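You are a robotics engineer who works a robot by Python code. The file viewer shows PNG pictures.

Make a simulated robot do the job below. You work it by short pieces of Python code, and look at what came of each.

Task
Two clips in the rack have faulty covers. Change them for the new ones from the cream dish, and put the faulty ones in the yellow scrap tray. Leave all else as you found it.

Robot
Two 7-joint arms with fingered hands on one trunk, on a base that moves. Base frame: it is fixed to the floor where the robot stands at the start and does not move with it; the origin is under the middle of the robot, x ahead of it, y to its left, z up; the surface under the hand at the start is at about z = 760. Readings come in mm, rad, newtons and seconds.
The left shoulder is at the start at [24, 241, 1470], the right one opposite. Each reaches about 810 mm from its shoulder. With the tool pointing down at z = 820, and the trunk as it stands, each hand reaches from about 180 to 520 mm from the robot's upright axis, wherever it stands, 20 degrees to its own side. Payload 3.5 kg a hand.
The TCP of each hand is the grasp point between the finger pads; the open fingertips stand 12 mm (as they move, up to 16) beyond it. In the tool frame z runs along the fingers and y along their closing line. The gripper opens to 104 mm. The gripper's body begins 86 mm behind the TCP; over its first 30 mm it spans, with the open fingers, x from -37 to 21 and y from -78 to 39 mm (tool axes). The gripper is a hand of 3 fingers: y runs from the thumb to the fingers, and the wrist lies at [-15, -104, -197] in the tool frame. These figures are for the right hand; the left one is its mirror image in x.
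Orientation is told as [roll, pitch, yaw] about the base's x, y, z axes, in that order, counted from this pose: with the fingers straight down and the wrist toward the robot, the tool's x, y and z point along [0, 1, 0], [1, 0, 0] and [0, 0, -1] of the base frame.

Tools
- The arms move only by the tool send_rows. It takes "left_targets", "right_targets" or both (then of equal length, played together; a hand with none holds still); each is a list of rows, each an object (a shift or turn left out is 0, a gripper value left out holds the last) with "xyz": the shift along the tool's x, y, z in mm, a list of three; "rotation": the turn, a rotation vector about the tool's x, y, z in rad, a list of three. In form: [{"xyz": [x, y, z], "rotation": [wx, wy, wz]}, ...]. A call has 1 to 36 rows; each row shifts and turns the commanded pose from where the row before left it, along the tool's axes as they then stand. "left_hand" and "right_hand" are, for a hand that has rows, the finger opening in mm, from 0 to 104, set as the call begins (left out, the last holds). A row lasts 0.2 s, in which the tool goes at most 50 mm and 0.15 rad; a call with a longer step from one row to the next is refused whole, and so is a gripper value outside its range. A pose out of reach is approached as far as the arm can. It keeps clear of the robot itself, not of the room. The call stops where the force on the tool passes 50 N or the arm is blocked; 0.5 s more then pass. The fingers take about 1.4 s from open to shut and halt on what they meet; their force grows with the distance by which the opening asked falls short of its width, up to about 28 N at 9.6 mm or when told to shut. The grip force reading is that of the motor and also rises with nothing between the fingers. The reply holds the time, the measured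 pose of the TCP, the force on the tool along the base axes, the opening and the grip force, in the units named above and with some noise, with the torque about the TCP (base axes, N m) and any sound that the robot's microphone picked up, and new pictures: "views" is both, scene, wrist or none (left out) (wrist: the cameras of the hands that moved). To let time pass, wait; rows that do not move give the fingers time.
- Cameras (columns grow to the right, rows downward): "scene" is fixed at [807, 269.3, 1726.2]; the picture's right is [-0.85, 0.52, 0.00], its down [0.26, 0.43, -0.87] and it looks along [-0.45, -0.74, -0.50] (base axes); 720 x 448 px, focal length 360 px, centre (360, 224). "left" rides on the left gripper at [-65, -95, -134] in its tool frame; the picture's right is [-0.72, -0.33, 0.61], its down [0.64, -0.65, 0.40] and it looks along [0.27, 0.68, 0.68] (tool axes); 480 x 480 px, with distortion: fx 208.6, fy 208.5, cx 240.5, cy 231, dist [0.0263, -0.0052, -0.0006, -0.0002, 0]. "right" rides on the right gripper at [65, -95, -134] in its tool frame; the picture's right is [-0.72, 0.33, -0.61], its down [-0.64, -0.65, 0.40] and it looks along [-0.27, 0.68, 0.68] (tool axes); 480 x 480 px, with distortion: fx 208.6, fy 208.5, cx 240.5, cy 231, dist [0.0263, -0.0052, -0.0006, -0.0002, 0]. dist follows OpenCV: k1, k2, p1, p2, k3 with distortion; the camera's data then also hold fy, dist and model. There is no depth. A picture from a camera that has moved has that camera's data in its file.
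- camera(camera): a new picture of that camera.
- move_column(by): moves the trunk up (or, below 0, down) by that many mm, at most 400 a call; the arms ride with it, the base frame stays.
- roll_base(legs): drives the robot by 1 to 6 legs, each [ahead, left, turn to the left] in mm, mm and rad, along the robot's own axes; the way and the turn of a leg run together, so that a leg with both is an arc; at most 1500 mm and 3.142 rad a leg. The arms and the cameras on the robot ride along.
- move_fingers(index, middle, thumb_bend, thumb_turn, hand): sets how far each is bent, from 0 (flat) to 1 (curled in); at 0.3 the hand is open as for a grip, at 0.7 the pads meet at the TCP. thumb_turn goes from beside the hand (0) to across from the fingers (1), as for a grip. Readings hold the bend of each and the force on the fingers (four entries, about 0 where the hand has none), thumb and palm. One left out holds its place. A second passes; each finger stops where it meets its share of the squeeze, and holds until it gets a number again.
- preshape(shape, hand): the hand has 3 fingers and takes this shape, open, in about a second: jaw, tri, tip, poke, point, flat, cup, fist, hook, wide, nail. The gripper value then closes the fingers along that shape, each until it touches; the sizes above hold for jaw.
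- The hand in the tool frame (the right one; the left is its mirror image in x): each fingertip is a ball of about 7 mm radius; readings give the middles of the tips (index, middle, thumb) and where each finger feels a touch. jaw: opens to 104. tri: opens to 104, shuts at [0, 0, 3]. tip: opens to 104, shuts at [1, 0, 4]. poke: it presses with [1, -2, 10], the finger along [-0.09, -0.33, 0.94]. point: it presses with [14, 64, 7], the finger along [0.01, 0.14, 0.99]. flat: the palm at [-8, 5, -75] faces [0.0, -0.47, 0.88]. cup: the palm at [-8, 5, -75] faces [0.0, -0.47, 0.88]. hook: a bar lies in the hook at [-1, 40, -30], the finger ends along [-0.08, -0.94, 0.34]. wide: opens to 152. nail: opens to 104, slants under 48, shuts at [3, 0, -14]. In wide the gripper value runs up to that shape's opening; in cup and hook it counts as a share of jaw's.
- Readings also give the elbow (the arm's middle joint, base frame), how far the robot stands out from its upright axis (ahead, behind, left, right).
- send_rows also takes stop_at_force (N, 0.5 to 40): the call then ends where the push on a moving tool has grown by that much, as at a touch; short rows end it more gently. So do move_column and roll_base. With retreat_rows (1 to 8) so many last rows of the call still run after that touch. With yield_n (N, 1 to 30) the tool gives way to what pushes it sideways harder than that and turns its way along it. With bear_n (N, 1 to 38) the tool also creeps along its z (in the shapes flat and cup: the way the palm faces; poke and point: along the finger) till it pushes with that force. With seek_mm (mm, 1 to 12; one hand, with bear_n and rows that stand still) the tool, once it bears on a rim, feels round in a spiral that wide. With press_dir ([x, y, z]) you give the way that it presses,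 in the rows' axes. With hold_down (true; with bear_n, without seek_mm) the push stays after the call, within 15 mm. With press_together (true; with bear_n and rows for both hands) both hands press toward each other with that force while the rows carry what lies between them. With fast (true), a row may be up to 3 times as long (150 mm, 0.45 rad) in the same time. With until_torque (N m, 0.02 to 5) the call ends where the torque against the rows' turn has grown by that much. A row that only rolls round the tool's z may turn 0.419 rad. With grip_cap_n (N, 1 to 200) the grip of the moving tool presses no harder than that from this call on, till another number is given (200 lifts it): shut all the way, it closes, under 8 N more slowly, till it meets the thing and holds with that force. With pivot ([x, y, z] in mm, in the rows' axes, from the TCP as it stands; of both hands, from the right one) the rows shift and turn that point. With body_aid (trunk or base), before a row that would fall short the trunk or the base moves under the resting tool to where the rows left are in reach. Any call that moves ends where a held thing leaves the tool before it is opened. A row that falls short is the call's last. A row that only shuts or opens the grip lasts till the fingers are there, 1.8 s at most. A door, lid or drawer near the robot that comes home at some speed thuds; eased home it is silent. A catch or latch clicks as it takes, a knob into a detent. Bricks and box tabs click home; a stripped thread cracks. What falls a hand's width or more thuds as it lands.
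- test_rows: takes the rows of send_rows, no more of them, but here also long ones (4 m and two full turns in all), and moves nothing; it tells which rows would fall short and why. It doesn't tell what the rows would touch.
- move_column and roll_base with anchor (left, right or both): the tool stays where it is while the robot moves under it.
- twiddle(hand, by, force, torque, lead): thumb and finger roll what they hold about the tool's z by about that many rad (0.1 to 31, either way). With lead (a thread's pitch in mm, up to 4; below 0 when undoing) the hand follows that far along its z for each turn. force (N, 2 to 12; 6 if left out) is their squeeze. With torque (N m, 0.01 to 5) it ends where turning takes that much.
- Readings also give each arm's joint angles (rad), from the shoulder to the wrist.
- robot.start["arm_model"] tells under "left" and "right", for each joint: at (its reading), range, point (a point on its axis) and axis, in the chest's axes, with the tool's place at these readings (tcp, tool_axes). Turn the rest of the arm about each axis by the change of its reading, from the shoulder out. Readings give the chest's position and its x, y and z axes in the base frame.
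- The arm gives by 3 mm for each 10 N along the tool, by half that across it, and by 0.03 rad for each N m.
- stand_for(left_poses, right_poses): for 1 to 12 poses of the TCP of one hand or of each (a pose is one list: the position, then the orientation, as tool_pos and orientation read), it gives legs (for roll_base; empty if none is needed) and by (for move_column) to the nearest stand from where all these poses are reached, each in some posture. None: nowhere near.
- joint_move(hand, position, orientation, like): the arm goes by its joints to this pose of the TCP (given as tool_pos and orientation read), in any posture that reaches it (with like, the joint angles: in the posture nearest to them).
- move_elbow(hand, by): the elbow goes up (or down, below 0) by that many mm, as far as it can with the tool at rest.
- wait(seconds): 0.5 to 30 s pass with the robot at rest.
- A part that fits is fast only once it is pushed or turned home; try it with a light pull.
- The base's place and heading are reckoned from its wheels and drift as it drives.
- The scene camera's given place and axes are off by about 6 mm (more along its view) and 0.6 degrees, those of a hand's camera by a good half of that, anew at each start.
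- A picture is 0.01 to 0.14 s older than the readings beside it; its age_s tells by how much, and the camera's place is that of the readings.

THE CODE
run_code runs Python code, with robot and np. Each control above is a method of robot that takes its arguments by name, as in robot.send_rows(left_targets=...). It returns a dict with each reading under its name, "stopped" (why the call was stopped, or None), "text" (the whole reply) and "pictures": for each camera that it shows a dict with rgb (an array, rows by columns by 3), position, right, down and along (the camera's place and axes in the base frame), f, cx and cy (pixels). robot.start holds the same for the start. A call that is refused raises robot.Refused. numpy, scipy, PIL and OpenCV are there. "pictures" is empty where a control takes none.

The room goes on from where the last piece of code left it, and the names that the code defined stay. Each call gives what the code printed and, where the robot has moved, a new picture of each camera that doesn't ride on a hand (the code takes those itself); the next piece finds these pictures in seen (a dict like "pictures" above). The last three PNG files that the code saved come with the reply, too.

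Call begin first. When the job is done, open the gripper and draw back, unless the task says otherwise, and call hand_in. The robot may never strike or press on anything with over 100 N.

Request:
begin()

```text
The code runs in /workdir/runs/start0.
time_s: 0.0
left_tool_pos: [279.6, -51.6, 992.2]
left_orientation: [-0.001, 0.0, 0.002]
left_wrist_force: [0.5, -0.5, -0.5]
left_torque: [0.0, 0.0, 0.01]
left_width: 103.6
left_grip_force: 0.1
left_shape: jaw
left_bend: [0.3, 0.3, 0.3, 0.97]
left_finger forces: [0.0, 0.1, 0.1, 0.1, 0.1, 0.0]
left_fingertips: [[-6.2, 58.0, 2.9], [10.8, 59.0, 3.2], [0.0, -58.7, 1.6]]
left_joint angles: [0.122, 0.026, -1.176, 1.721, -0.48, -1.487, 1.168]
left_elbow: [70.1, 221.3, 1168.2]
right_tool_pos: [297.0, -397.1, 984.0]
right_orientation: [-0.001, 0.0, 0.002]
right_wrist_force: [0.3, -0.2, 0.4]
right_torque: [-0.04, -0.01, -0.02]
right_width: 103.4
right_grip_force: 0.0
right_shape: jaw
right_bend: [0.3, 0.3, 0.3, 0.97]
right_finger forces: [0.0, 0.1, 0.0, 0.1, 0.0, 0.0]
right_fingertips: [[6.5, 57.9, 3.3], [-10.8, 59.1, 3.7], [-0.5, -59.3, 1.9]]
right_joint angles: [-0.552, 0.728, 0.087, 1.934, 0.506, -0.712, 0.271]
right_elbow: [-71.0, -444.8, 1266.5]
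trunk travel left (down, up): [-564.0, 190.0]
robot x, y, heading: [0.9, 1.9, -0.005]
stands out: [374.0, 240.0, 303.0, 513.0]
chest position: [4.1, 0.4, 1469.5]
chest axes: [[1.0, 0.0, -0.0097], [0.0, 1.0, 0.0], [0.0097, 0.0, 1.0]]
at 0 s; pictures: scene
```

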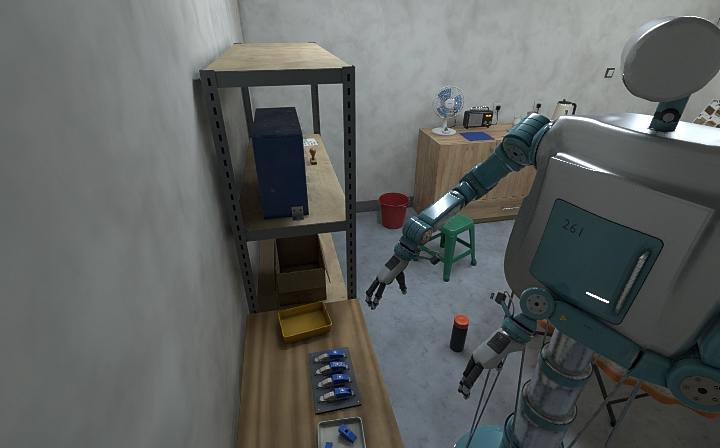

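```python
from PIL import Image
import cv2
print(robot.start.keys())
print(robot.start['arm_model'])
def save(p,name,crop=None,s=1):
    im=Image.fromarray(np.asarray(p['rgb']).astype(np.uint8))
    if crop: im=im.crop(crop)
    if s!=1: im=im.resize((int(im.width*s),int(im.height*s)),Image.BICUBIC)
    im.save(name)
sc=robot.start['pictures']['scene']
print({k:v for k,v in sc.items() if k!='rgb'})
save(sc,'sc.png',(240,280,420,448),5)
for c in ['left','right']:
    r=robot.camera(camera=c)
    p=r['pictures'][c]
    print({k:v for k,v in p.items() if k!='rgb'})
    save(p,c+'.png',s=2)
```

```text
dict_keys(['stopped', 'text', 'time_s', 'left_tool_pos', 'left_orientation', 'left_wrist_force', 'left_torque', 'left_width', 'left_grip_force', 'left_shape', 'left_bend', 'left_finger forces', 'left_fingertips', 'left_joint angles', 'left_elbow', 'right_tool_pos', 'right_orientation', 'right_wrist_force', 'right_torque', 'right_width', 'right_grip_force', 'right_shape', 'right_bend', 'right_finger forces', 'right_fingertips', 'right_joint angles', 'right_elbow', 'trunk travel left (down, up)', 'robot x, y, heading', 'stands out', 'chest position', 'chest axes', 'pictures', 'arm_model'])
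{'left': {'at': [0.12287, 0.0267, -1.17653, 1.72159, -0.47979, -1.48632, 1.16763], 'range': [[-1.15192, 2.96706], [-0.40143, 2.56563], [-2.56563, 2.56563], [0.03491, 2.51327], [-2.86234, 2.86234], [-2.00713, 2.00713], [-3.00197, 3.00197]], 'point': [[20.0, 173.5, 0.0], [20.0, 240.5, 0.0], [31.1, 242.9, -89.8], [68.0, 222.1, -298.6], [105.3, 137.2, -311.4], [173.7, -36.3, -279.0], [207.3, -36.3, -322.6]], 'axis': [[0.0, -1.0, 0.0], [0.9925, 0.0, 0.1225], [-0.1225, -0.0267, 0.9921], [-0.9151, -0.384, -0.1233], [-0.3615, 0.9165, -0.1713], [-0.7292, -0.3924, -0.5606], [-0.6095, -0.0001, 0.7928]], 'slides': [False, False, False, False, False, False, False], 'tcp': [280.1, -51.4, -475.2], 'tool_axes': [[0.0, 1.0, 0.0], [1.0, 0.0, 0.0097], [0.0097, 0.0, -1.0]]}, 'right': {'at': [-0.55187, 0.7271, 0.08727, 1.93348, 0.50632, -0.71192, 0.26983], 'range': [[-1.15192, 2.96706], [-0.40143, 2.56563], [-2.56563, 2.56563], [0.03491, 2.51327], [-2.86234, 2.86234], [-2.00713, 2.00713], [-3.00197, 3.00197]], 'point': [[20.0, -173.5, 0.0], [20.0, -240.5, 0.0], [-15.4, -300.7, -57.6], [-72.9, -442.9, -205.5], [11.1, -445.8, -246.7], [192.9, -412.7, -287.7], [226.4, -412.7, -331.3]], 'axis': [[0.0, -1.0, 0.0], [-0.8515, 0.0, 0.5243], [-0.3917, -0.6647, -0.6361], [0.2731, -0.7442, 0.6095], [0.9604, 0.175, -0.2166], [0.2124, -0.9634, 0.1633], [0.6095, 0.0, -0.7928]], 'slides': [False, False, False, False, False, False, False], 'tcp': [299.2, -397.6, -483.9], 'tool_axes': [[-0.0011, 1.0, -0.0009], [1.0, 0.0011, 0.0096], [0.0096, -0.0008, -1.0]]}}
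{'position': array([ 807. ,  269.3, 1726.2]), 'right': array([-0.854 ,  0.5203,  0.    ]), 'down': array([ 0.26  ,  0.4268, -0.8662]), 'along': array([-0.4507, -0.7397, -0.4997]), 'f': 359.8, 'cx': 360.0, 'cy': 224.0, 'age_s': 0.051}
{'position': array([ 184.3, -115.6, 1126.3]), 'right': array([-0.3251, -0.7184, -0.6149]), 'down': array([-0.6523,  0.6411, -0.4043]), 'along': array([ 0.6847,  0.2696, -0.6771]), 'f': 208.6, 'cx': 240.5, 'cy': 231.0, 'fy': 208.5, 'dist': array([ 0.0263, -0.0052, -0.0006, -0.0002,  0.    ]), 'model': 'radial', 'age_s': 0.05}
{'position': array([ 203.1, -332.6, 1116.2]), 'right': array([ 0.3269, -0.7173,  0.6154]), 'down': array([-0.651 , -0.6429, -0.4036]), 'along': array([ 0.6851, -0.2687, -0.6771]), 'f': 208.6, 'cx': 240.5, 'cy': 231.0, 'fy': 208.5, 'dist': array([ 0.0263, -0.0052, -0.0006, -0.0002,  0.    ]), 'model': 'radial', 'age_s': 0.026}
at 0 s; pictures: sc.png, left.png, right.png
```

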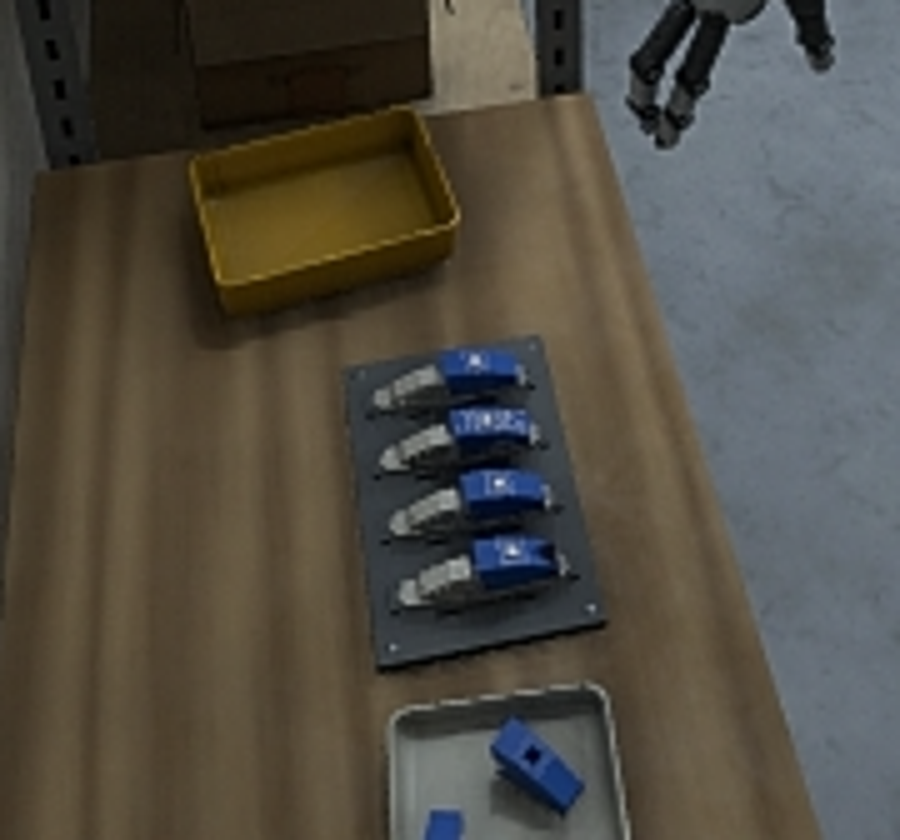

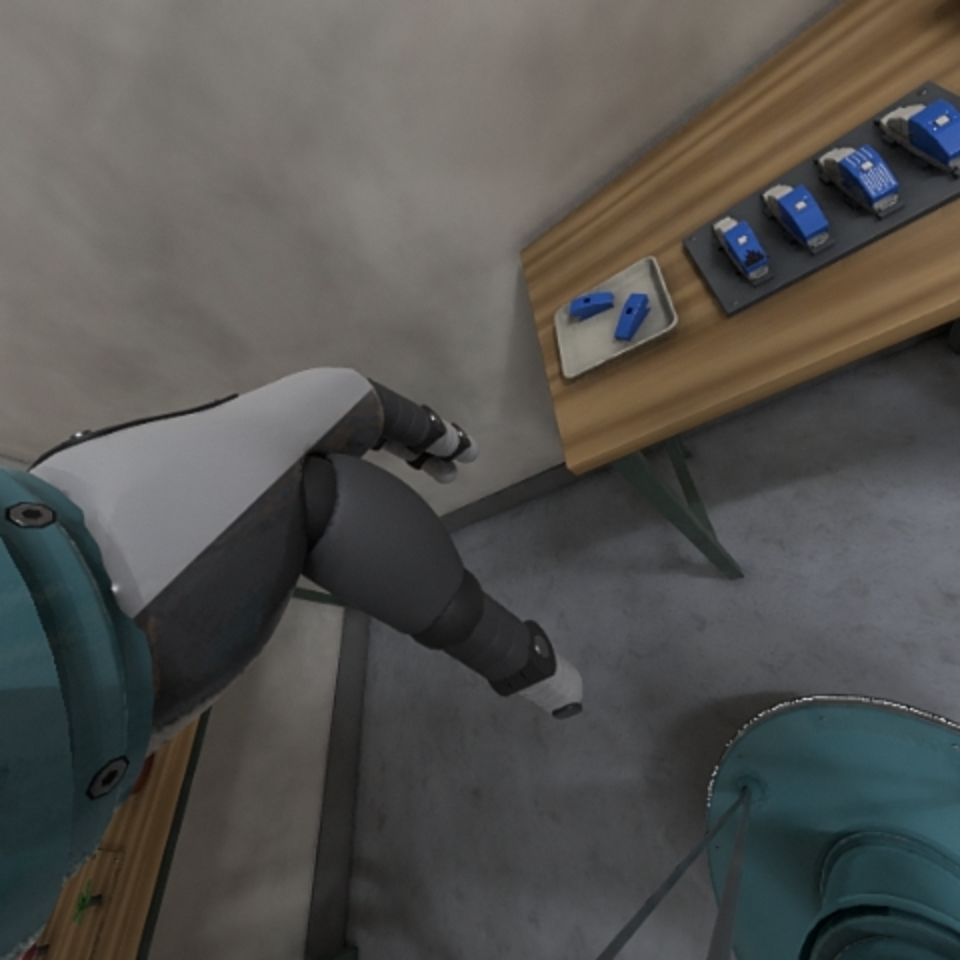

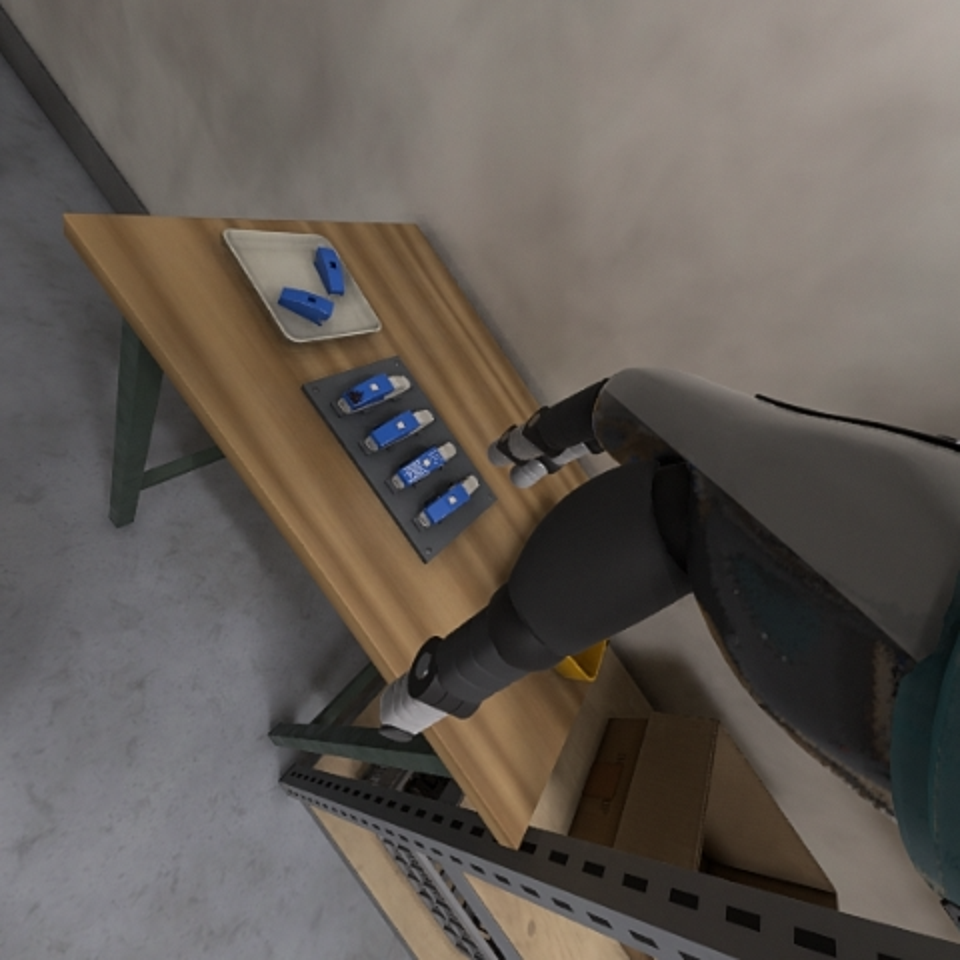

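```python
from scipy.spatial.transform import Rotation as Rot
R0=np.array([[0,1,0],[1,0,0],[0,0,-1]],float).T
def Rof(o): return Rot.from_euler('xyz',o).as_matrix()@R0
def oof(R): return Rot.from_matrix(R@R0.T).as_euler('xyz')
def ray(p,u,v):
    if 'dist' in p:
        K=np.array([[p['f'],0,p['cx']],[0,p['fy'],p['cy']],[0,0,1]])
        x,y=cv2.undistortPoints(np.array([[[u,v]]],float),K,np.array(p['dist'],float))[0,0]
    else:
        x=(u-p['cx'])/p['f'];y=(v-p['cy'])/p['f']
    d=np.array(p['along'])+x*np.array(p['right'])+y*np.array(p['down'])
    return np.array(p['position'],float),d/np.linalg.norm(d)
def atz(p,u,v,z):
    o,d=ray(p,u,v); return o+d*(z-o[2])/d[2]
def proj(p,X):
    X=np.atleast_2d(np.array(X,float))-np.array(p['position'])
    c=np.stack([X@np.array(p['right']),X@np.array(p['down']),X@np.array(p['along'])],1)
    if 'dist' in p:
        K=np.array([[p['f'],0,p['cx']],[0,p['fy'],p['cy']],[0,0,1]])
        return cv2.projectPoints(c,np.zeros(3),np.zeros(3),K,np.array(p['dist'],float))[0][:,0]
    return np.stack([p['cx']+p['f']*c[:,0]/c[:,2],p['cy']+p['f']*c[:,1]/c[:,2]],1)
def tri(obs):
    A=np.zeros((3,3));b=np.zeros(3)
    rs=[ray(*o) for o in obs]
    for o,d in rs:
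        M=np.eye(3)-np.outer(d,d);A+=M;b+=M@o
    X=np.linalg.solve(A,b)
    return X,[round(float(np.linalg.norm(np.cross(X-o,d))),1) for o,d in rs]
def cam(c):
    return robot.camera(camera=c)['pictures'][c]
L0=cam('left');R0p=cam('right')
np.set_printoptions(precision=2,suppress=True)
print('rack corner near-left',tri([(L0,729/2,314/2),(R0p,303/2,385/2),(sc,240+605/5,280+622/5)]))
print('rack corner far-left',tri([(L0,684/2,240/2),(R0p,398/2,356/2),(sc,240+378/5,280+665/5)]))
print('rack corner near-right',tri([(R0p,426/2,561/2),(sc,240+540/5,280+338/5)]))
print('rack corner far-right',tri([(L0,931/2,82/2),(R0p,496/2,498/2),(sc,240+345/5,280+368/5)]))
print('table corner',tri([(L0,569/2,466/2),(R0p,65/2,214/2)]))
print('table corner',tri([(L0,521/2,251/2),(R0p,416/2,224/2)]))
print('table corner',tri([(sc,240+590/5,280+95/5),(R0p,518/2,848/2)]))
for l,r,s in [((743,241),(375,388),(513,550)),((801,204),(400,425),(500,483)),((867,165),(426,462),(487,418)),((942,120),(452,499),(475,360))]:
    print('peg',tri([(L0,l[0]/2,l[1]/2),(R0p,r[0]/2,r[1]/2),(sc,240+s[0]/5,280+s[1]/5)]))
print('new1',tri([(L0,629/2,310/2),(R0p,312/2,302/2),(sc,240+533/5,280+753/5)]))
print('new2',tri([(L0,589/2,301/2),(R0p,333/2,265/2)]))
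for u,v in [(192,160),(415,107),(458,215),(222,287)]:
    print('tray',atz(sc,240+u/5,280+v/5,800))
save(L0,'left.png',(330,30,480,170),6)
save(R0p,'right.png',(100,100,260,290),5)
```

```text
rack corner near-left (array([ 475.08, -269.4 ,  764.43]), [1.6, 0.9, 1.0])
rack corner far-left (array([ 597.6 , -313.13,  765.86]), [1.7, 1.2, 0.8])
rack corner near-right (array([ 404.87, -467.85,  763.19]), [0.2, 0.2])
rack corner far-right (array([ 528.52, -509.63,  766.  ]), [1.8, 0.7, 1.2])
table corner (array([457.53, -59.78, 761.76]), [0.9, 0.9])
table corner (array([ 857.52, -198.49,  761.08]), [0.1, 0.1])
table corner (array([ 247.11, -665.69,  754.63]), [1.1, 1.1])
peg (array([ 507.92, -319.07,  792.98]), [3.0, 2.2, 1.4])
peg (array([ 492.82, -362.03,  793.76]), [2.5, 1.9, 0.9])
peg (array([ 477.65, -405.69,  793.93]), [2.8, 1.7, 1.6])
peg (array([ 463.01, -449.5 ,  793.36]), [2.9, 1.7, 1.6])
new1 (array([ 552.49, -216.41,  782.53]), [2.6, 2.2, 0.9])
new2 (array([ 617.84, -197.66,  781.04]), [0.9, 0.9])
tray [ 555.22 -711.25  800.  ]
tray [ 392.6  -677.63  800.  ]
tray [ 415.77 -563.15  800.  ]
tray [ 580.08 -587.14  800.  ]
at 0 s; pictures: left.png, right.png
```

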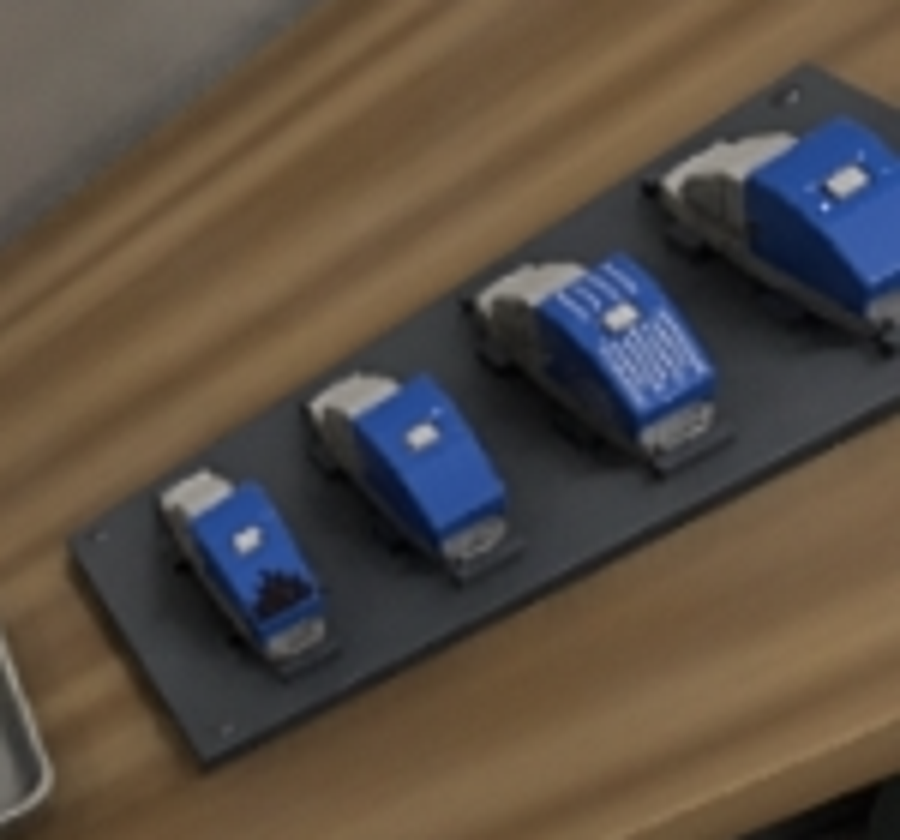

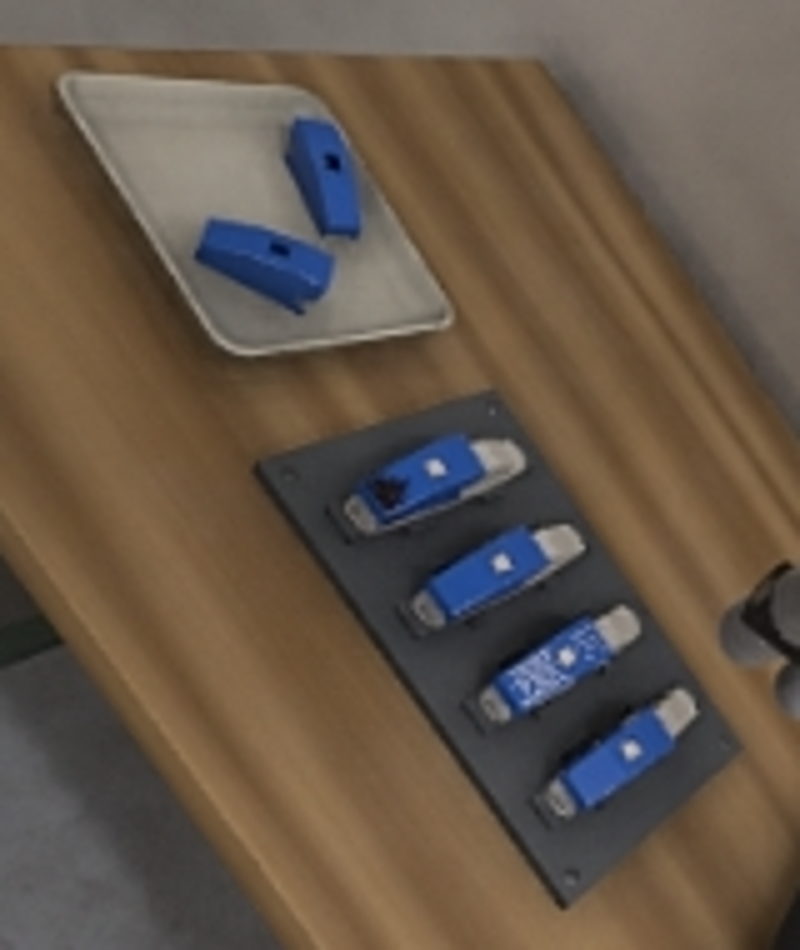

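```python
th=np.radians(-19.3)
U=np.array([np.cos(th),np.sin(th),0]);V=np.array([-np.sin(th),np.cos(th),0]);Z=np.array([0,0,1.])
T=np.stack([U,V,Z],1)
def uv(X): return T.T@np.array(X,float)
def xy(X): return T@np.array(X,float)
o1,d1=ray(sc,351,250);o2,d2=ray(R0p,350,447)
A=np.stack([d1[:2],-d2[:2]],1);t=np.linalg.solve(A,(o2-o1)[:2]);print('post',uv(o1+d1*t[0]),uv(o2+d2*t[1]))
S={'r':robot.start}
def upd(r):
    S['r']=r;return r
def pose(h):
    r=S['r'];return np.array(r[h+'_tool_pos'],float),Rof(r[h+'_orientation'])
def mkrows(p0,R0_,p1,R1,step=40,rstep=0.12,n=None):
    rv=Rot.from_matrix(R0_.T@R1).as_rotvec()
    if n is None: n=int(max(1,np.ceil(np.linalg.norm(p1-p0)/step),np.ceil(np.linalg.norm(rv)/rstep)))
    rows=[];R=R0_
    for i in range(n):
        rows.append({'xyz':[float(a) for a in R.T@((p1-p0)/n)],'rotation':[float(a) for a in rv/n]})
        R=R@Rot.from_rotvec(rv/n).as_matrix()
    return rows
def st(h,r=None):
    r=r or S['r']
    p=np.array(r[h+'_tool_pos']);R=Rof(r[h+'_orientation'])
    print(h,'uvz',uv(p),'rpyT',np.degrees(oof(T.T@R)),'F',uv(r[h+'_wrist_force']),'w',r[h+'_width'],'g',r[h+'_grip_force'],'stop',r['stopped'],'t',r['time_s'])
def RT(roll=0,pitch=0,yaw=0): return T@Rof(np.radians([roll,pitch,yaw]))
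def go(h,P,R=None,step=40,rstep=0.12,show=True,**kw):
    p0,Ra=pose(h)
    if R is None:R=Ra
    rows=mkrows(p0,Ra,xy(P),R,step,rstep)
    while rows:
        r=upd(robot.send_rows(**{h+'_targets':rows[:36]},**kw));rows=rows[36:]
        if r['stopped']:break
    if show:st(h)
    return r
def test(h,P,R):
    p0,Ra=pose(h)
    r=robot.test_rows(**{h+'_targets':mkrows(p0,Ra,xy(P),R)})
    print(r['text'])
st('left');st('right')
def P6(P,R): return [float(a) for a in list(xy(P))+list(oof(R))]
print(robot.stand_for(right_poses=[P6([585,-133,790],RT(yaw=90)),P6([585,-225,790],RT(yaw=90)),P6([668,-439,830],RT(yaw=60))])['text'])
print(robot.stand_for(right_poses=[P6([585,-133,790],RT(yaw=0)),P6([585,-225,790],RT(yaw=0)),P6([668,-439,830],RT(yaw=0))])['text'])
```

```text
post [ 473.47 -572.04  973.99] [ 473.47 -572.04  898.63]
left uvz [280.94  43.71 992.2 ] rpyT [-0.06  0.   19.41] F [ 0.64 -0.31 -0.5 ] w 103.6 g 0.1 stop None t 0.0
right uvz [ 411.56 -276.62  984.  ] rpyT [-0.06  0.   19.41] F [ 0.35 -0.09  0.4 ] w 103.4 g 0.0 stop None t 0.0
legs: [[75.0, -75.0, 0.0]]
by: -400.0
legs: []
by: -400.0
at 0 s; pictures: scene
```

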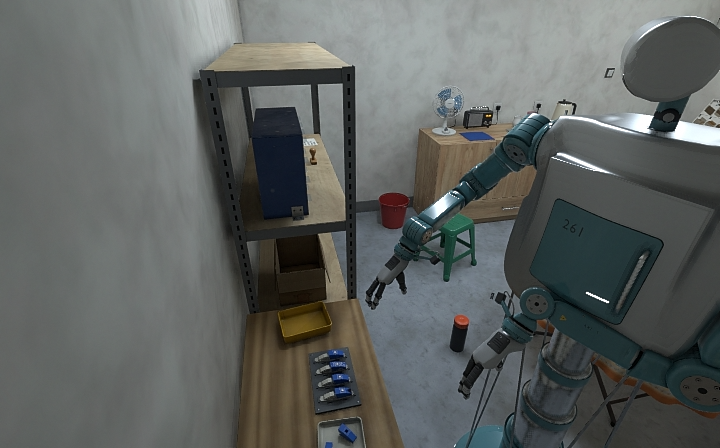

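```python
go('left',uv([300,170,1100]),Rof([0,0,0]))
go('right',uv([300,-220,1100]),Rof([0,0,0]))
r=upd(robot.roll_base(legs=[[0,0,float(th+0.005)],[110,-120,0]]))
print(r['text'])
```

```text
left uvz [ 225.79  259.3  1100.4 ] rpyT [-0.06  0.   19.41] F [ 0.78  0.49 -0.2 ] w 103.6 g 0.1 stop None t 2.1
right uvz [ 356.63 -107.68 1098.9 ] rpyT [-0.17  0.   19.36] F [-0.41 -0.04 -0.8 ] w 103.4 g 0.1 stop None t 3.8
time_s: 6.6
left_tool_pos: [406.7, -87.5, 1099.6]
left_orientation: [0.002, 0.002, -0.333]
left_wrist_force: [1.0, -0.7, 0.6]
left_torque: [0.01, 0.0, -0.03]
left_width: 103.6
left_grip_force: 0.1
left_shape: jaw
left_bend: [0.3, 0.3, 0.3, 0.97]
left_finger forces: [0.1, 0.0, 0.0, 0.1, 0.0, 0.0]
left_fingertips: [[-6.2, 58.0, 2.9], [10.8, 59.0, 3.2], [0.0, -58.7, 1.6]]
left_joint angles: [0.058, 0.686, -0.768, 2.457, -0.014, -1.58, 0.981]
left_elbow: [258.3, 226.2, 1226.5]
right_tool_pos: [278.8, -456.1, 1098.8]
right_orientation: [0.0, 0.003, -0.336]
right_wrist_force: [0.2, 0.2, 0.0]
right_torque: [-0.01, 0.01, 0.01]
right_width: 103.4
right_grip_force: 0.1
right_shape: jaw
right_bend: [0.3, 0.3, 0.3, 0.97]
right_finger forces: [0.1, 0.1, 0.1, 0.0, 0.1, 0.0]
right_fingertips: [[6.5, 57.9, 3.3], [-10.8, 59.1, 3.7], [-0.5, -59.3, 1.9]]
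right_joint angles: [-0.3, 0.421, -0.229, 2.475, 0.045, -1.459, 0.468]
right_elbow: [-82.5, -475.3, 1199.0]
trunk travel left (down, up): [-564.0, 190.0]
robot x, y, heading: [62.4, -147.9, -0.337]
stands out: [378.0, 240.0, 490.0, 425.0]
chest position: [71.0, -151.1, 1469.3]
chest axes: [[0.9442, -0.3293, -0.0106], [0.3293, 0.9442, 0.0011], [0.0096, -0.0045, 0.9999]]
at 7 s; pictures: scene
```

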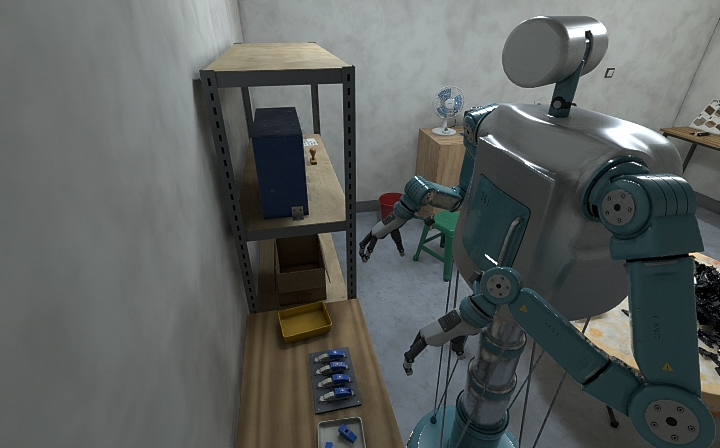

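```python
r=upd(robot.move_column(by=-150));st('left');st('right');print(r['chest position'],r['chest axes'])
go('right',[600,-255,880],RT(0,0,0))
p=cam('right');print(uv(p['position']));save(p,'right.png',s=2);PA=p
```

```text
left uvz [412.64  51.58 950.9 ] rpyT [-0.06  0.06 -0.01] F [-0.38 -0.13 -0.1 ] w 103.6 g 0.0 stop None t 9.0
right uvz [ 413.16 -336.56  947.3 ] rpyT [0.06 0.46 0.22] F [-0.37 -0.76  0.3 ] w 103.4 g 0.1 stop None t 9.0
[85.4, -155.3, 1319.4] [[0.9428, -0.3288, -0.0544], [0.3293, 0.9442, -0.0001], [0.0514, -0.0178, 0.9985]]
right uvz [ 601.24 -257.03  879.9 ] rpyT [-0.23  0.29  0.11] F [0.18 0.38 0.3 ] w 103.9 g 0.1 stop None t 10.8
[ 506.44 -191.16 1014.3 ]
at 11 s; pictures: scene, right.png
```

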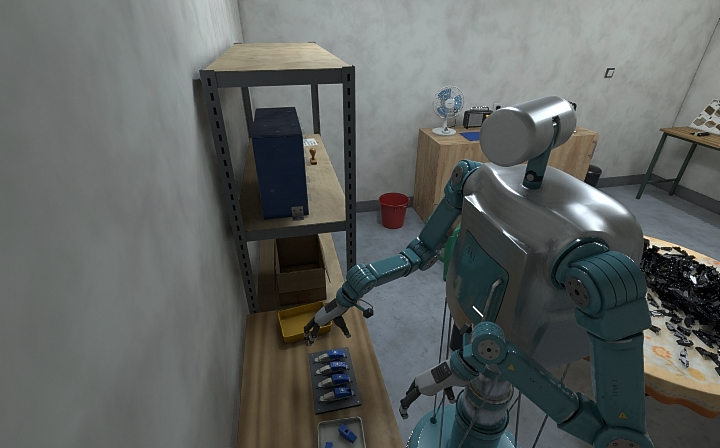

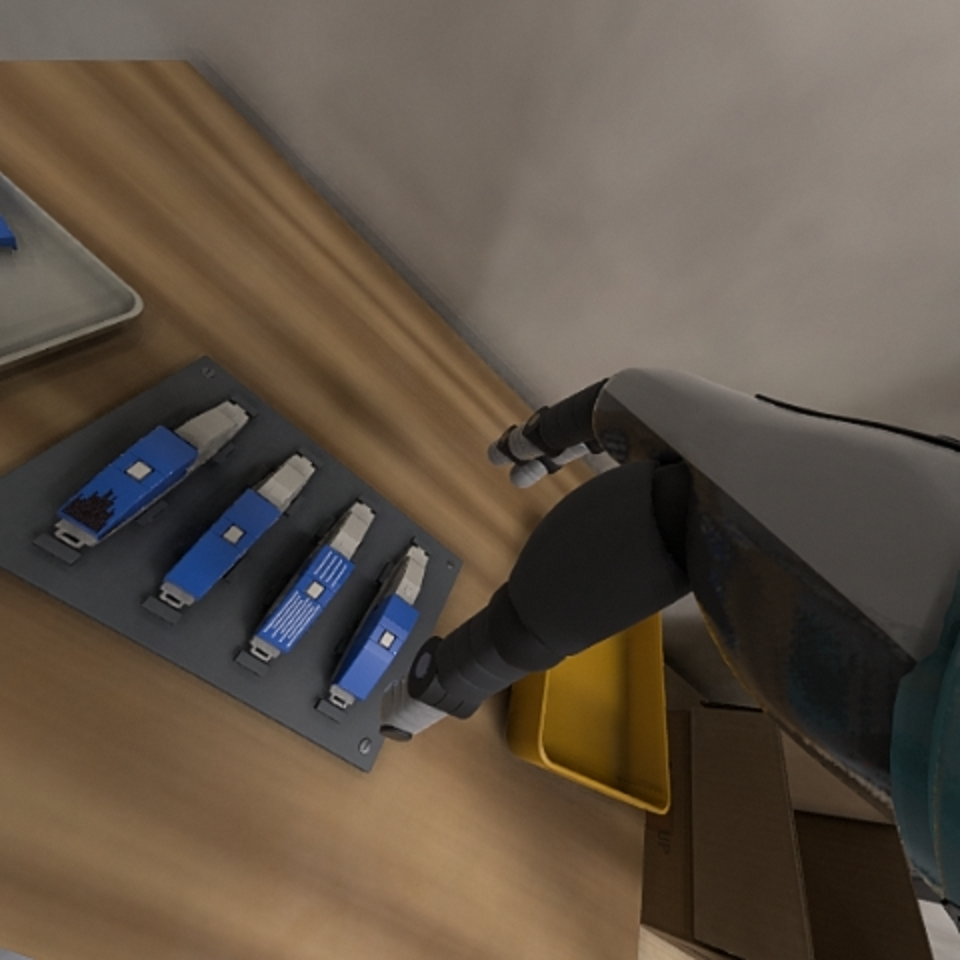

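```python
def view(p,P,half=60,n=900,up=None):
    # virtual camera at the same place, aimed at P (table coords); half = half width in mm at P
    X=xy(P);o=np.array(p['position'],float);a=X-o;D=np.linalg.norm(a);a/=D
    upv=Z if up is None else xy(up)
    rr=np.cross(a,upv);rr/=np.linalg.norm(rr);dd=np.cross(a,rr)
    f=n/2/(half/D)
    gx,gy=np.meshgrid((np.arange(n)-n/2)/f,(np.arange(n)-n/2)/f)
    d=a+gx[...,None]*rr+gy[...,None]*dd
    m=projf(p,d)
    img=cv2.remap(np.asarray(p['rgb']).astype(np.uint8),m[...,0].astype(np.float32),m[...,1].astype(np.float32),cv2.INTER_LANCZOS4)
    return dict(rgb=img,position=o,right=rr,down=dd,along=a,f=f,cx=n/2,cy=n/2)
def projf(p,d):
    z=d@np.array(p['along']);x=d@np.array(p['right'])/z;y=d@np.array(p['down'])/z
    if 'dist' in p:
        k1,k2,p1,p2,k3=p['dist'];r2=x*x+y*y;s=1+k1*r2+k2*r2*r2
        x,y=x*s+2*p1*x*y+p2*(r2+2*x*x),y*s+p1*(r2+2*y*y)+2*p2*x*y
    return np.stack([p['cx']+p['f']*x,p['cy']+p.get('fy',p['f'])*y],-1)
def camN(c,n=4):
    ps=[cam(c) for i in range(n)]
    p=dict(ps[0]);p['rgb']=np.mean([np.asarray(q['rgb'],float) for q in ps],0).round().astype(np.uint8)
    for k in ['position','right','down','along']: p[k]=np.mean([q[k] for q in ps],0)
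    return p
def gam(im,g=0.7): return (255*(np.asarray(im)/255.)**g).astype(np.uint8)
def sv(v,name,g=0.75): Image.fromarray(gam(v['rgb'],g)).save(name)
go('right',[600,-150,825],RT(0,0,0))
PB=camN('right');save(PB,'right.png',s=2)
vB=view(PB,[585,-133,785],70);sv(vB,'a.png')
vB2=view(PB,[590,-20,775],70);sv(vB2,'b.png')
```

```text
right uvz [ 600.32 -150.02  825.3 ] rpyT [ 0.11 -0.4  -0.01] F [ 0.   -0.32 -0.4 ] w 103.9 g 0.1 stop None t 12.2
at 12 s; pictures: scene, right.png, a.png, b.png
```

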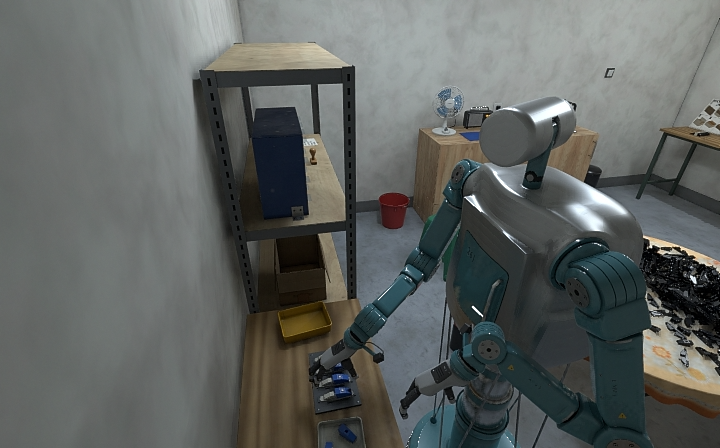

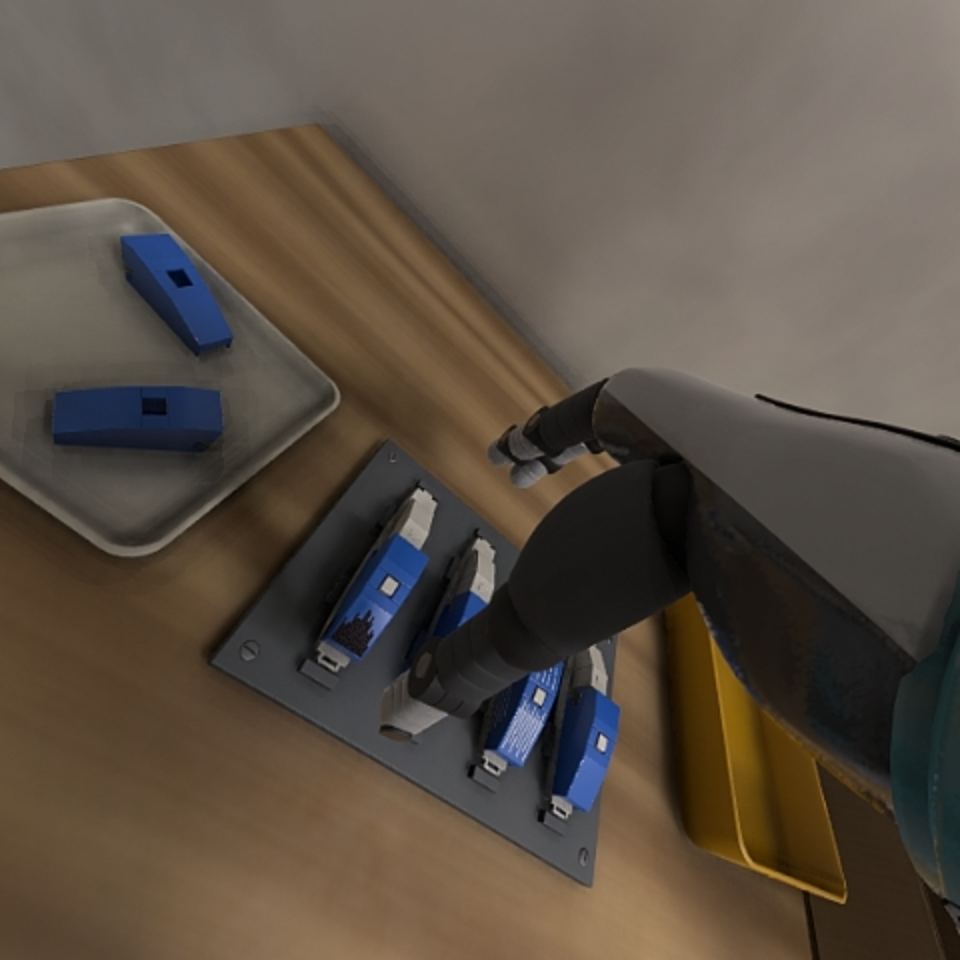

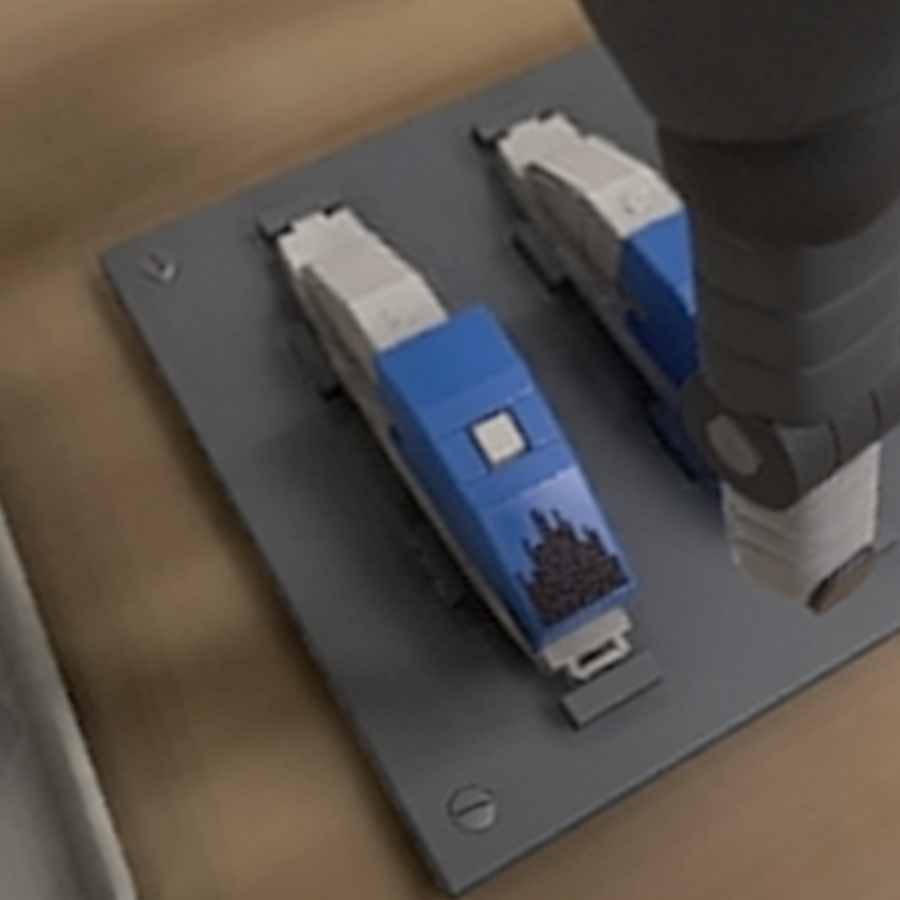

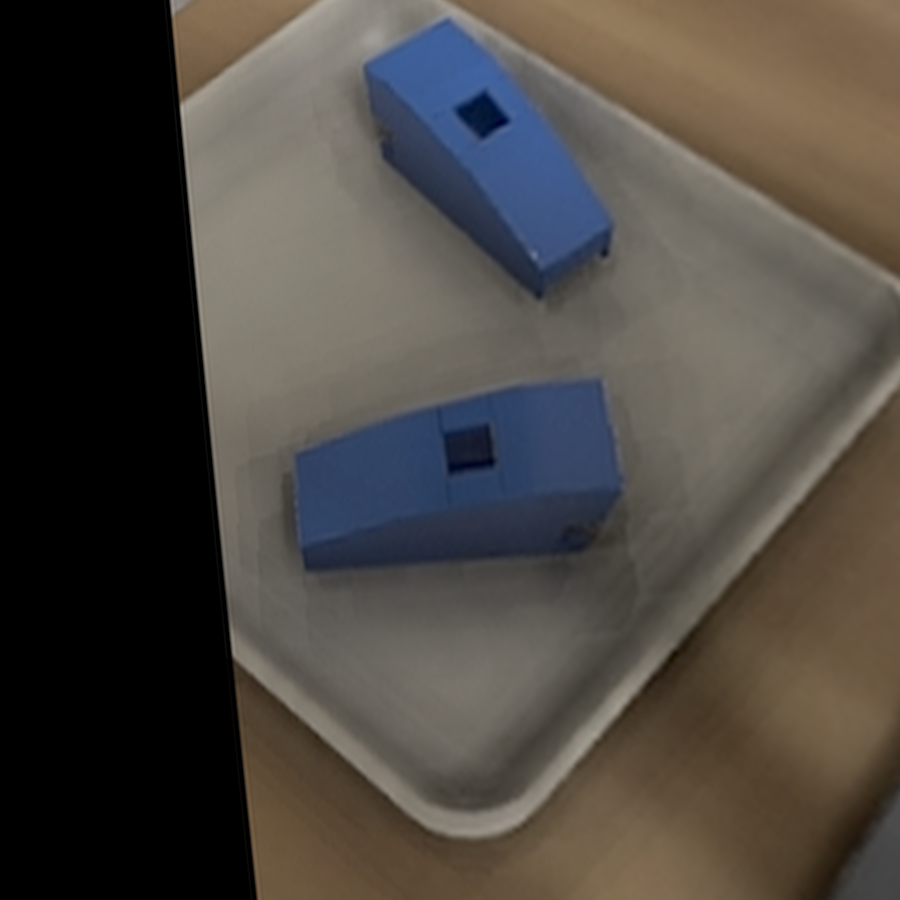

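```python
go('right',[600,-150,900],RT(0,0,0))
go('right',[480,-360,950],RT(0,0,0))
def Rzy(z,y):
    z=np.array(z,float);z/=np.linalg.norm(z);y=np.array(y,float);y-=z*(y@z);y/=np.linalg.norm(y)
    return T@np.stack([np.cross(y,z),y,z],1)
CL=np.array([-65,-95,-134.]);CR=np.array([65,-95,-134.])
def tcp_for_cam(h,C,R): return np.array(C,float)-uv(R@(CL if h=='left' else CR))
Rl=Rzy([0.25,-0.85,-0.5],[0,0,1])
Pl=tcp_for_cam('left',[550,-20,860],Rl);print(Pl,np.degrees(oof(T.T@Rl)))
test('left',Pl+[0,0,60],Rl)
test('left',Pl,Rl)
```

```text
right uvz [ 600.23 -150.05  901.2 ] rpyT [0.34 0.   0.05] F [-0.54  0.34 -0.1 ] w 103.9 g 0.1 stop None t 13.1
right uvz [ 479.25 -359.19  951.4 ] rpyT [-0.46 -0.29 -0.47] F [-0.14  0.69  0.2 ] w 103.9 g 0.1 stop None t 15.0
[ 658.46 -158.41  876.88] [  0.   -60.56 -73.61]
left hand would fall short: row 14 (row 14: the arm is stretched; short by 8.0 mm and 0.035 rad; the last pose is in reach with the trunk moved by -100.0 mm; with body_aid the robot looks for a place from which the rows are in reach)
left fingertips at the last pose, as now bent (base frame): [[561.0, -398.0, 986.0], [578.0, -400.0, 986.0], [570.0, -339.0, 884.0]]
left hand would fall short: row 13, 14 (row 13: the arm is stretched; short by 9.0 mm and 0.035 rad; the last pose is in reach with the trunk moved by -150.0 mm; with body_aid the robot looks for a place from which the rows are in reach)
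left fingertips at the last pose, as now bent (base frame): [[561.0, -398.0, 926.0], [578.0, -400.0, 926.0], [570.0, -339.0, 824.0]]
at 15 s; pictures: scene
```

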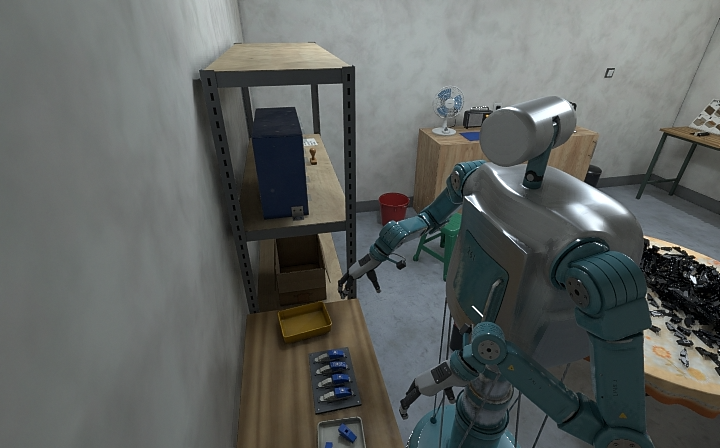

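```python
go('right',[480,-360,1060],RT(0,0,0))
go('left',[450,60,1060],RT(0,0,0))
r=upd(robot.move_column(by=-130));st('left');st('right');print(r['chest position'],r['chest axes'],r['stands out'])
print(uv(r['left_elbow']),uv(r['right_elbow']))
test('left',Pl+[0,0,60],Rl)
```

```text
right uvz [ 482.04 -359.59 1058.  ] rpyT [0.29 0.52 0.05] F [ 0.29 -0.22 -0.5 ] w 103.9 g 0.1 stop None t 16.2
left uvz [416.24  51.89 957.6 ] rpyT [-0.    0.06  0.11] F [-0.25 -0.51  0.1 ] w 103.6 g 0.0 stop None t 16.9
left uvz [414.93  53.23 805.9 ] rpyT [0.   4.76 0.16] F [ 0.58 -0.43 -0.4 ] w 103.6 g 0.0 stop None t 19.1
right uvz [ 489.22 -359.83  899.4 ] rpyT [-0.06  5.39  0.16] F [ 0.64 -0.62  0.7 ] w 103.9 g 0.0 stop None t 19.1
[114.4, -165.0, 1192.7] [[0.9351, -0.3261, -0.1386], [0.3293, 0.9442, -0.0001], [0.1309, -0.0456, 0.9903]] [456.0, 240.0, 382.0, 508.0]
[103.32 199.04 911.1 ] [ 239.21 -556.62  964.4 ]
every row is in reach
left fingertips at the last pose, as now bent (base frame): [[561.0, -399.0, 985.0], [578.0, -401.0, 986.0], [570.0, -341.0, 884.0]]
at 19 s; pictures: scene
```

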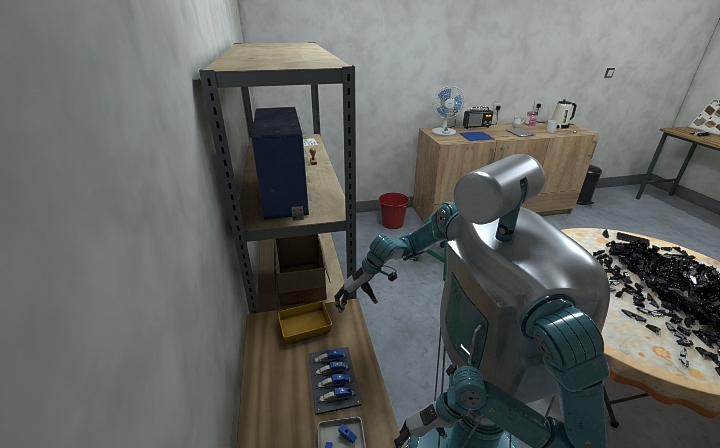

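```python
def go(h,P,R=None,step=40,rstep=0.12,show=True,tol=8,**kw):
    p0,Ra=pose(h)
    if R is None:R=Ra
    rows=mkrows(p0,Ra,xy(P),R,step,rstep)
    while rows:
        r=upd(robot.send_rows(**{h+'_targets':rows[:36]},**kw));rows=rows[36:]
        if r['stopped']:break
    if show:st(h)
    e=np.linalg.norm(pose(h)[0]-xy(P))
    if tol and (e>tol or r['stopped']):
        print(r['text']);raise RuntimeError('fell short %.1f'%e)
    return r
print(S['r']['left_joint angles'])
go('left',[470,53,860])
print(S['r']['left_joint angles'])
test('left',[600,-50,930],Rl)
```

```text
[-0.222, 0.291, -0.407, 2.503, -0.157, -1.557, 0.473]
left uvz [469.43  52.19 859.5 ] rpyT [0.   4.81 0.16] F [0.41 0.35 0.4 ] w 103.6 g 0.0 stop None t 20.2
[0.079, 0.202, -0.356, 2.484, -0.052, -1.833, 0.391]
every row is in reach
left fingertips at the last pose, as now bent (base frame): [[543.0, -277.0, 979.0], [560.0, -279.0, 979.0], [552.0, -219.0, 878.0]]
at 20 s; pictures: scene
```

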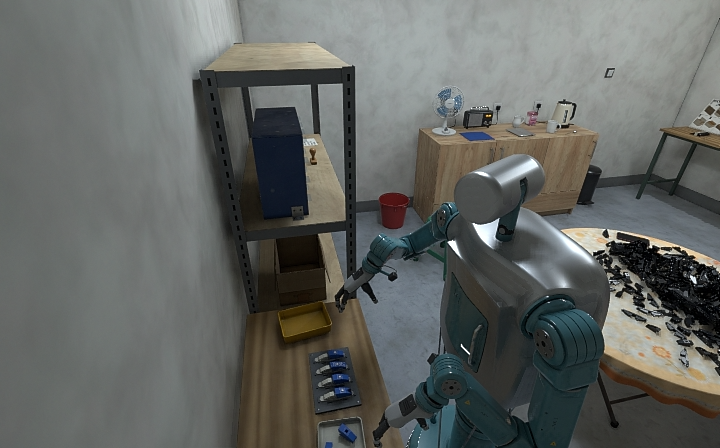

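```python
go('left',[600,-50,930],Rl,left_hand=30)
go('left',Pl+[0,0,30],Rl)
print(uv(S['r']['left_elbow']),S['r']['left_joint angles'])
p=camN('left');save(p,'left.png',s=2);print(uv(p['position']))
sv(view(p,[595,-133,785],65),'a.png');PC=p
```

```text
left uvz [601.9  -51.67 930.  ] rpyT [  0.11 -60.79 -73.58] F [-0.42  0.28 -0.6 ] w 30.4 g 0.1 stop None t 23.4
left uvz [ 658.24 -157.17  906.3 ] rpyT [  0.34 -60.56 -74.03] F [0.56 0.83 0.1 ] w 30.4 g 0.1 stop None t 24.7
[341.3  134.88 930.4 ] [0.602, 0.08, -0.356, 1.203, 1.923, -0.99, -1.606]
[548.52 -18.13 890.8 ]
at 25 s; pictures: scene, left.png, a.png
```

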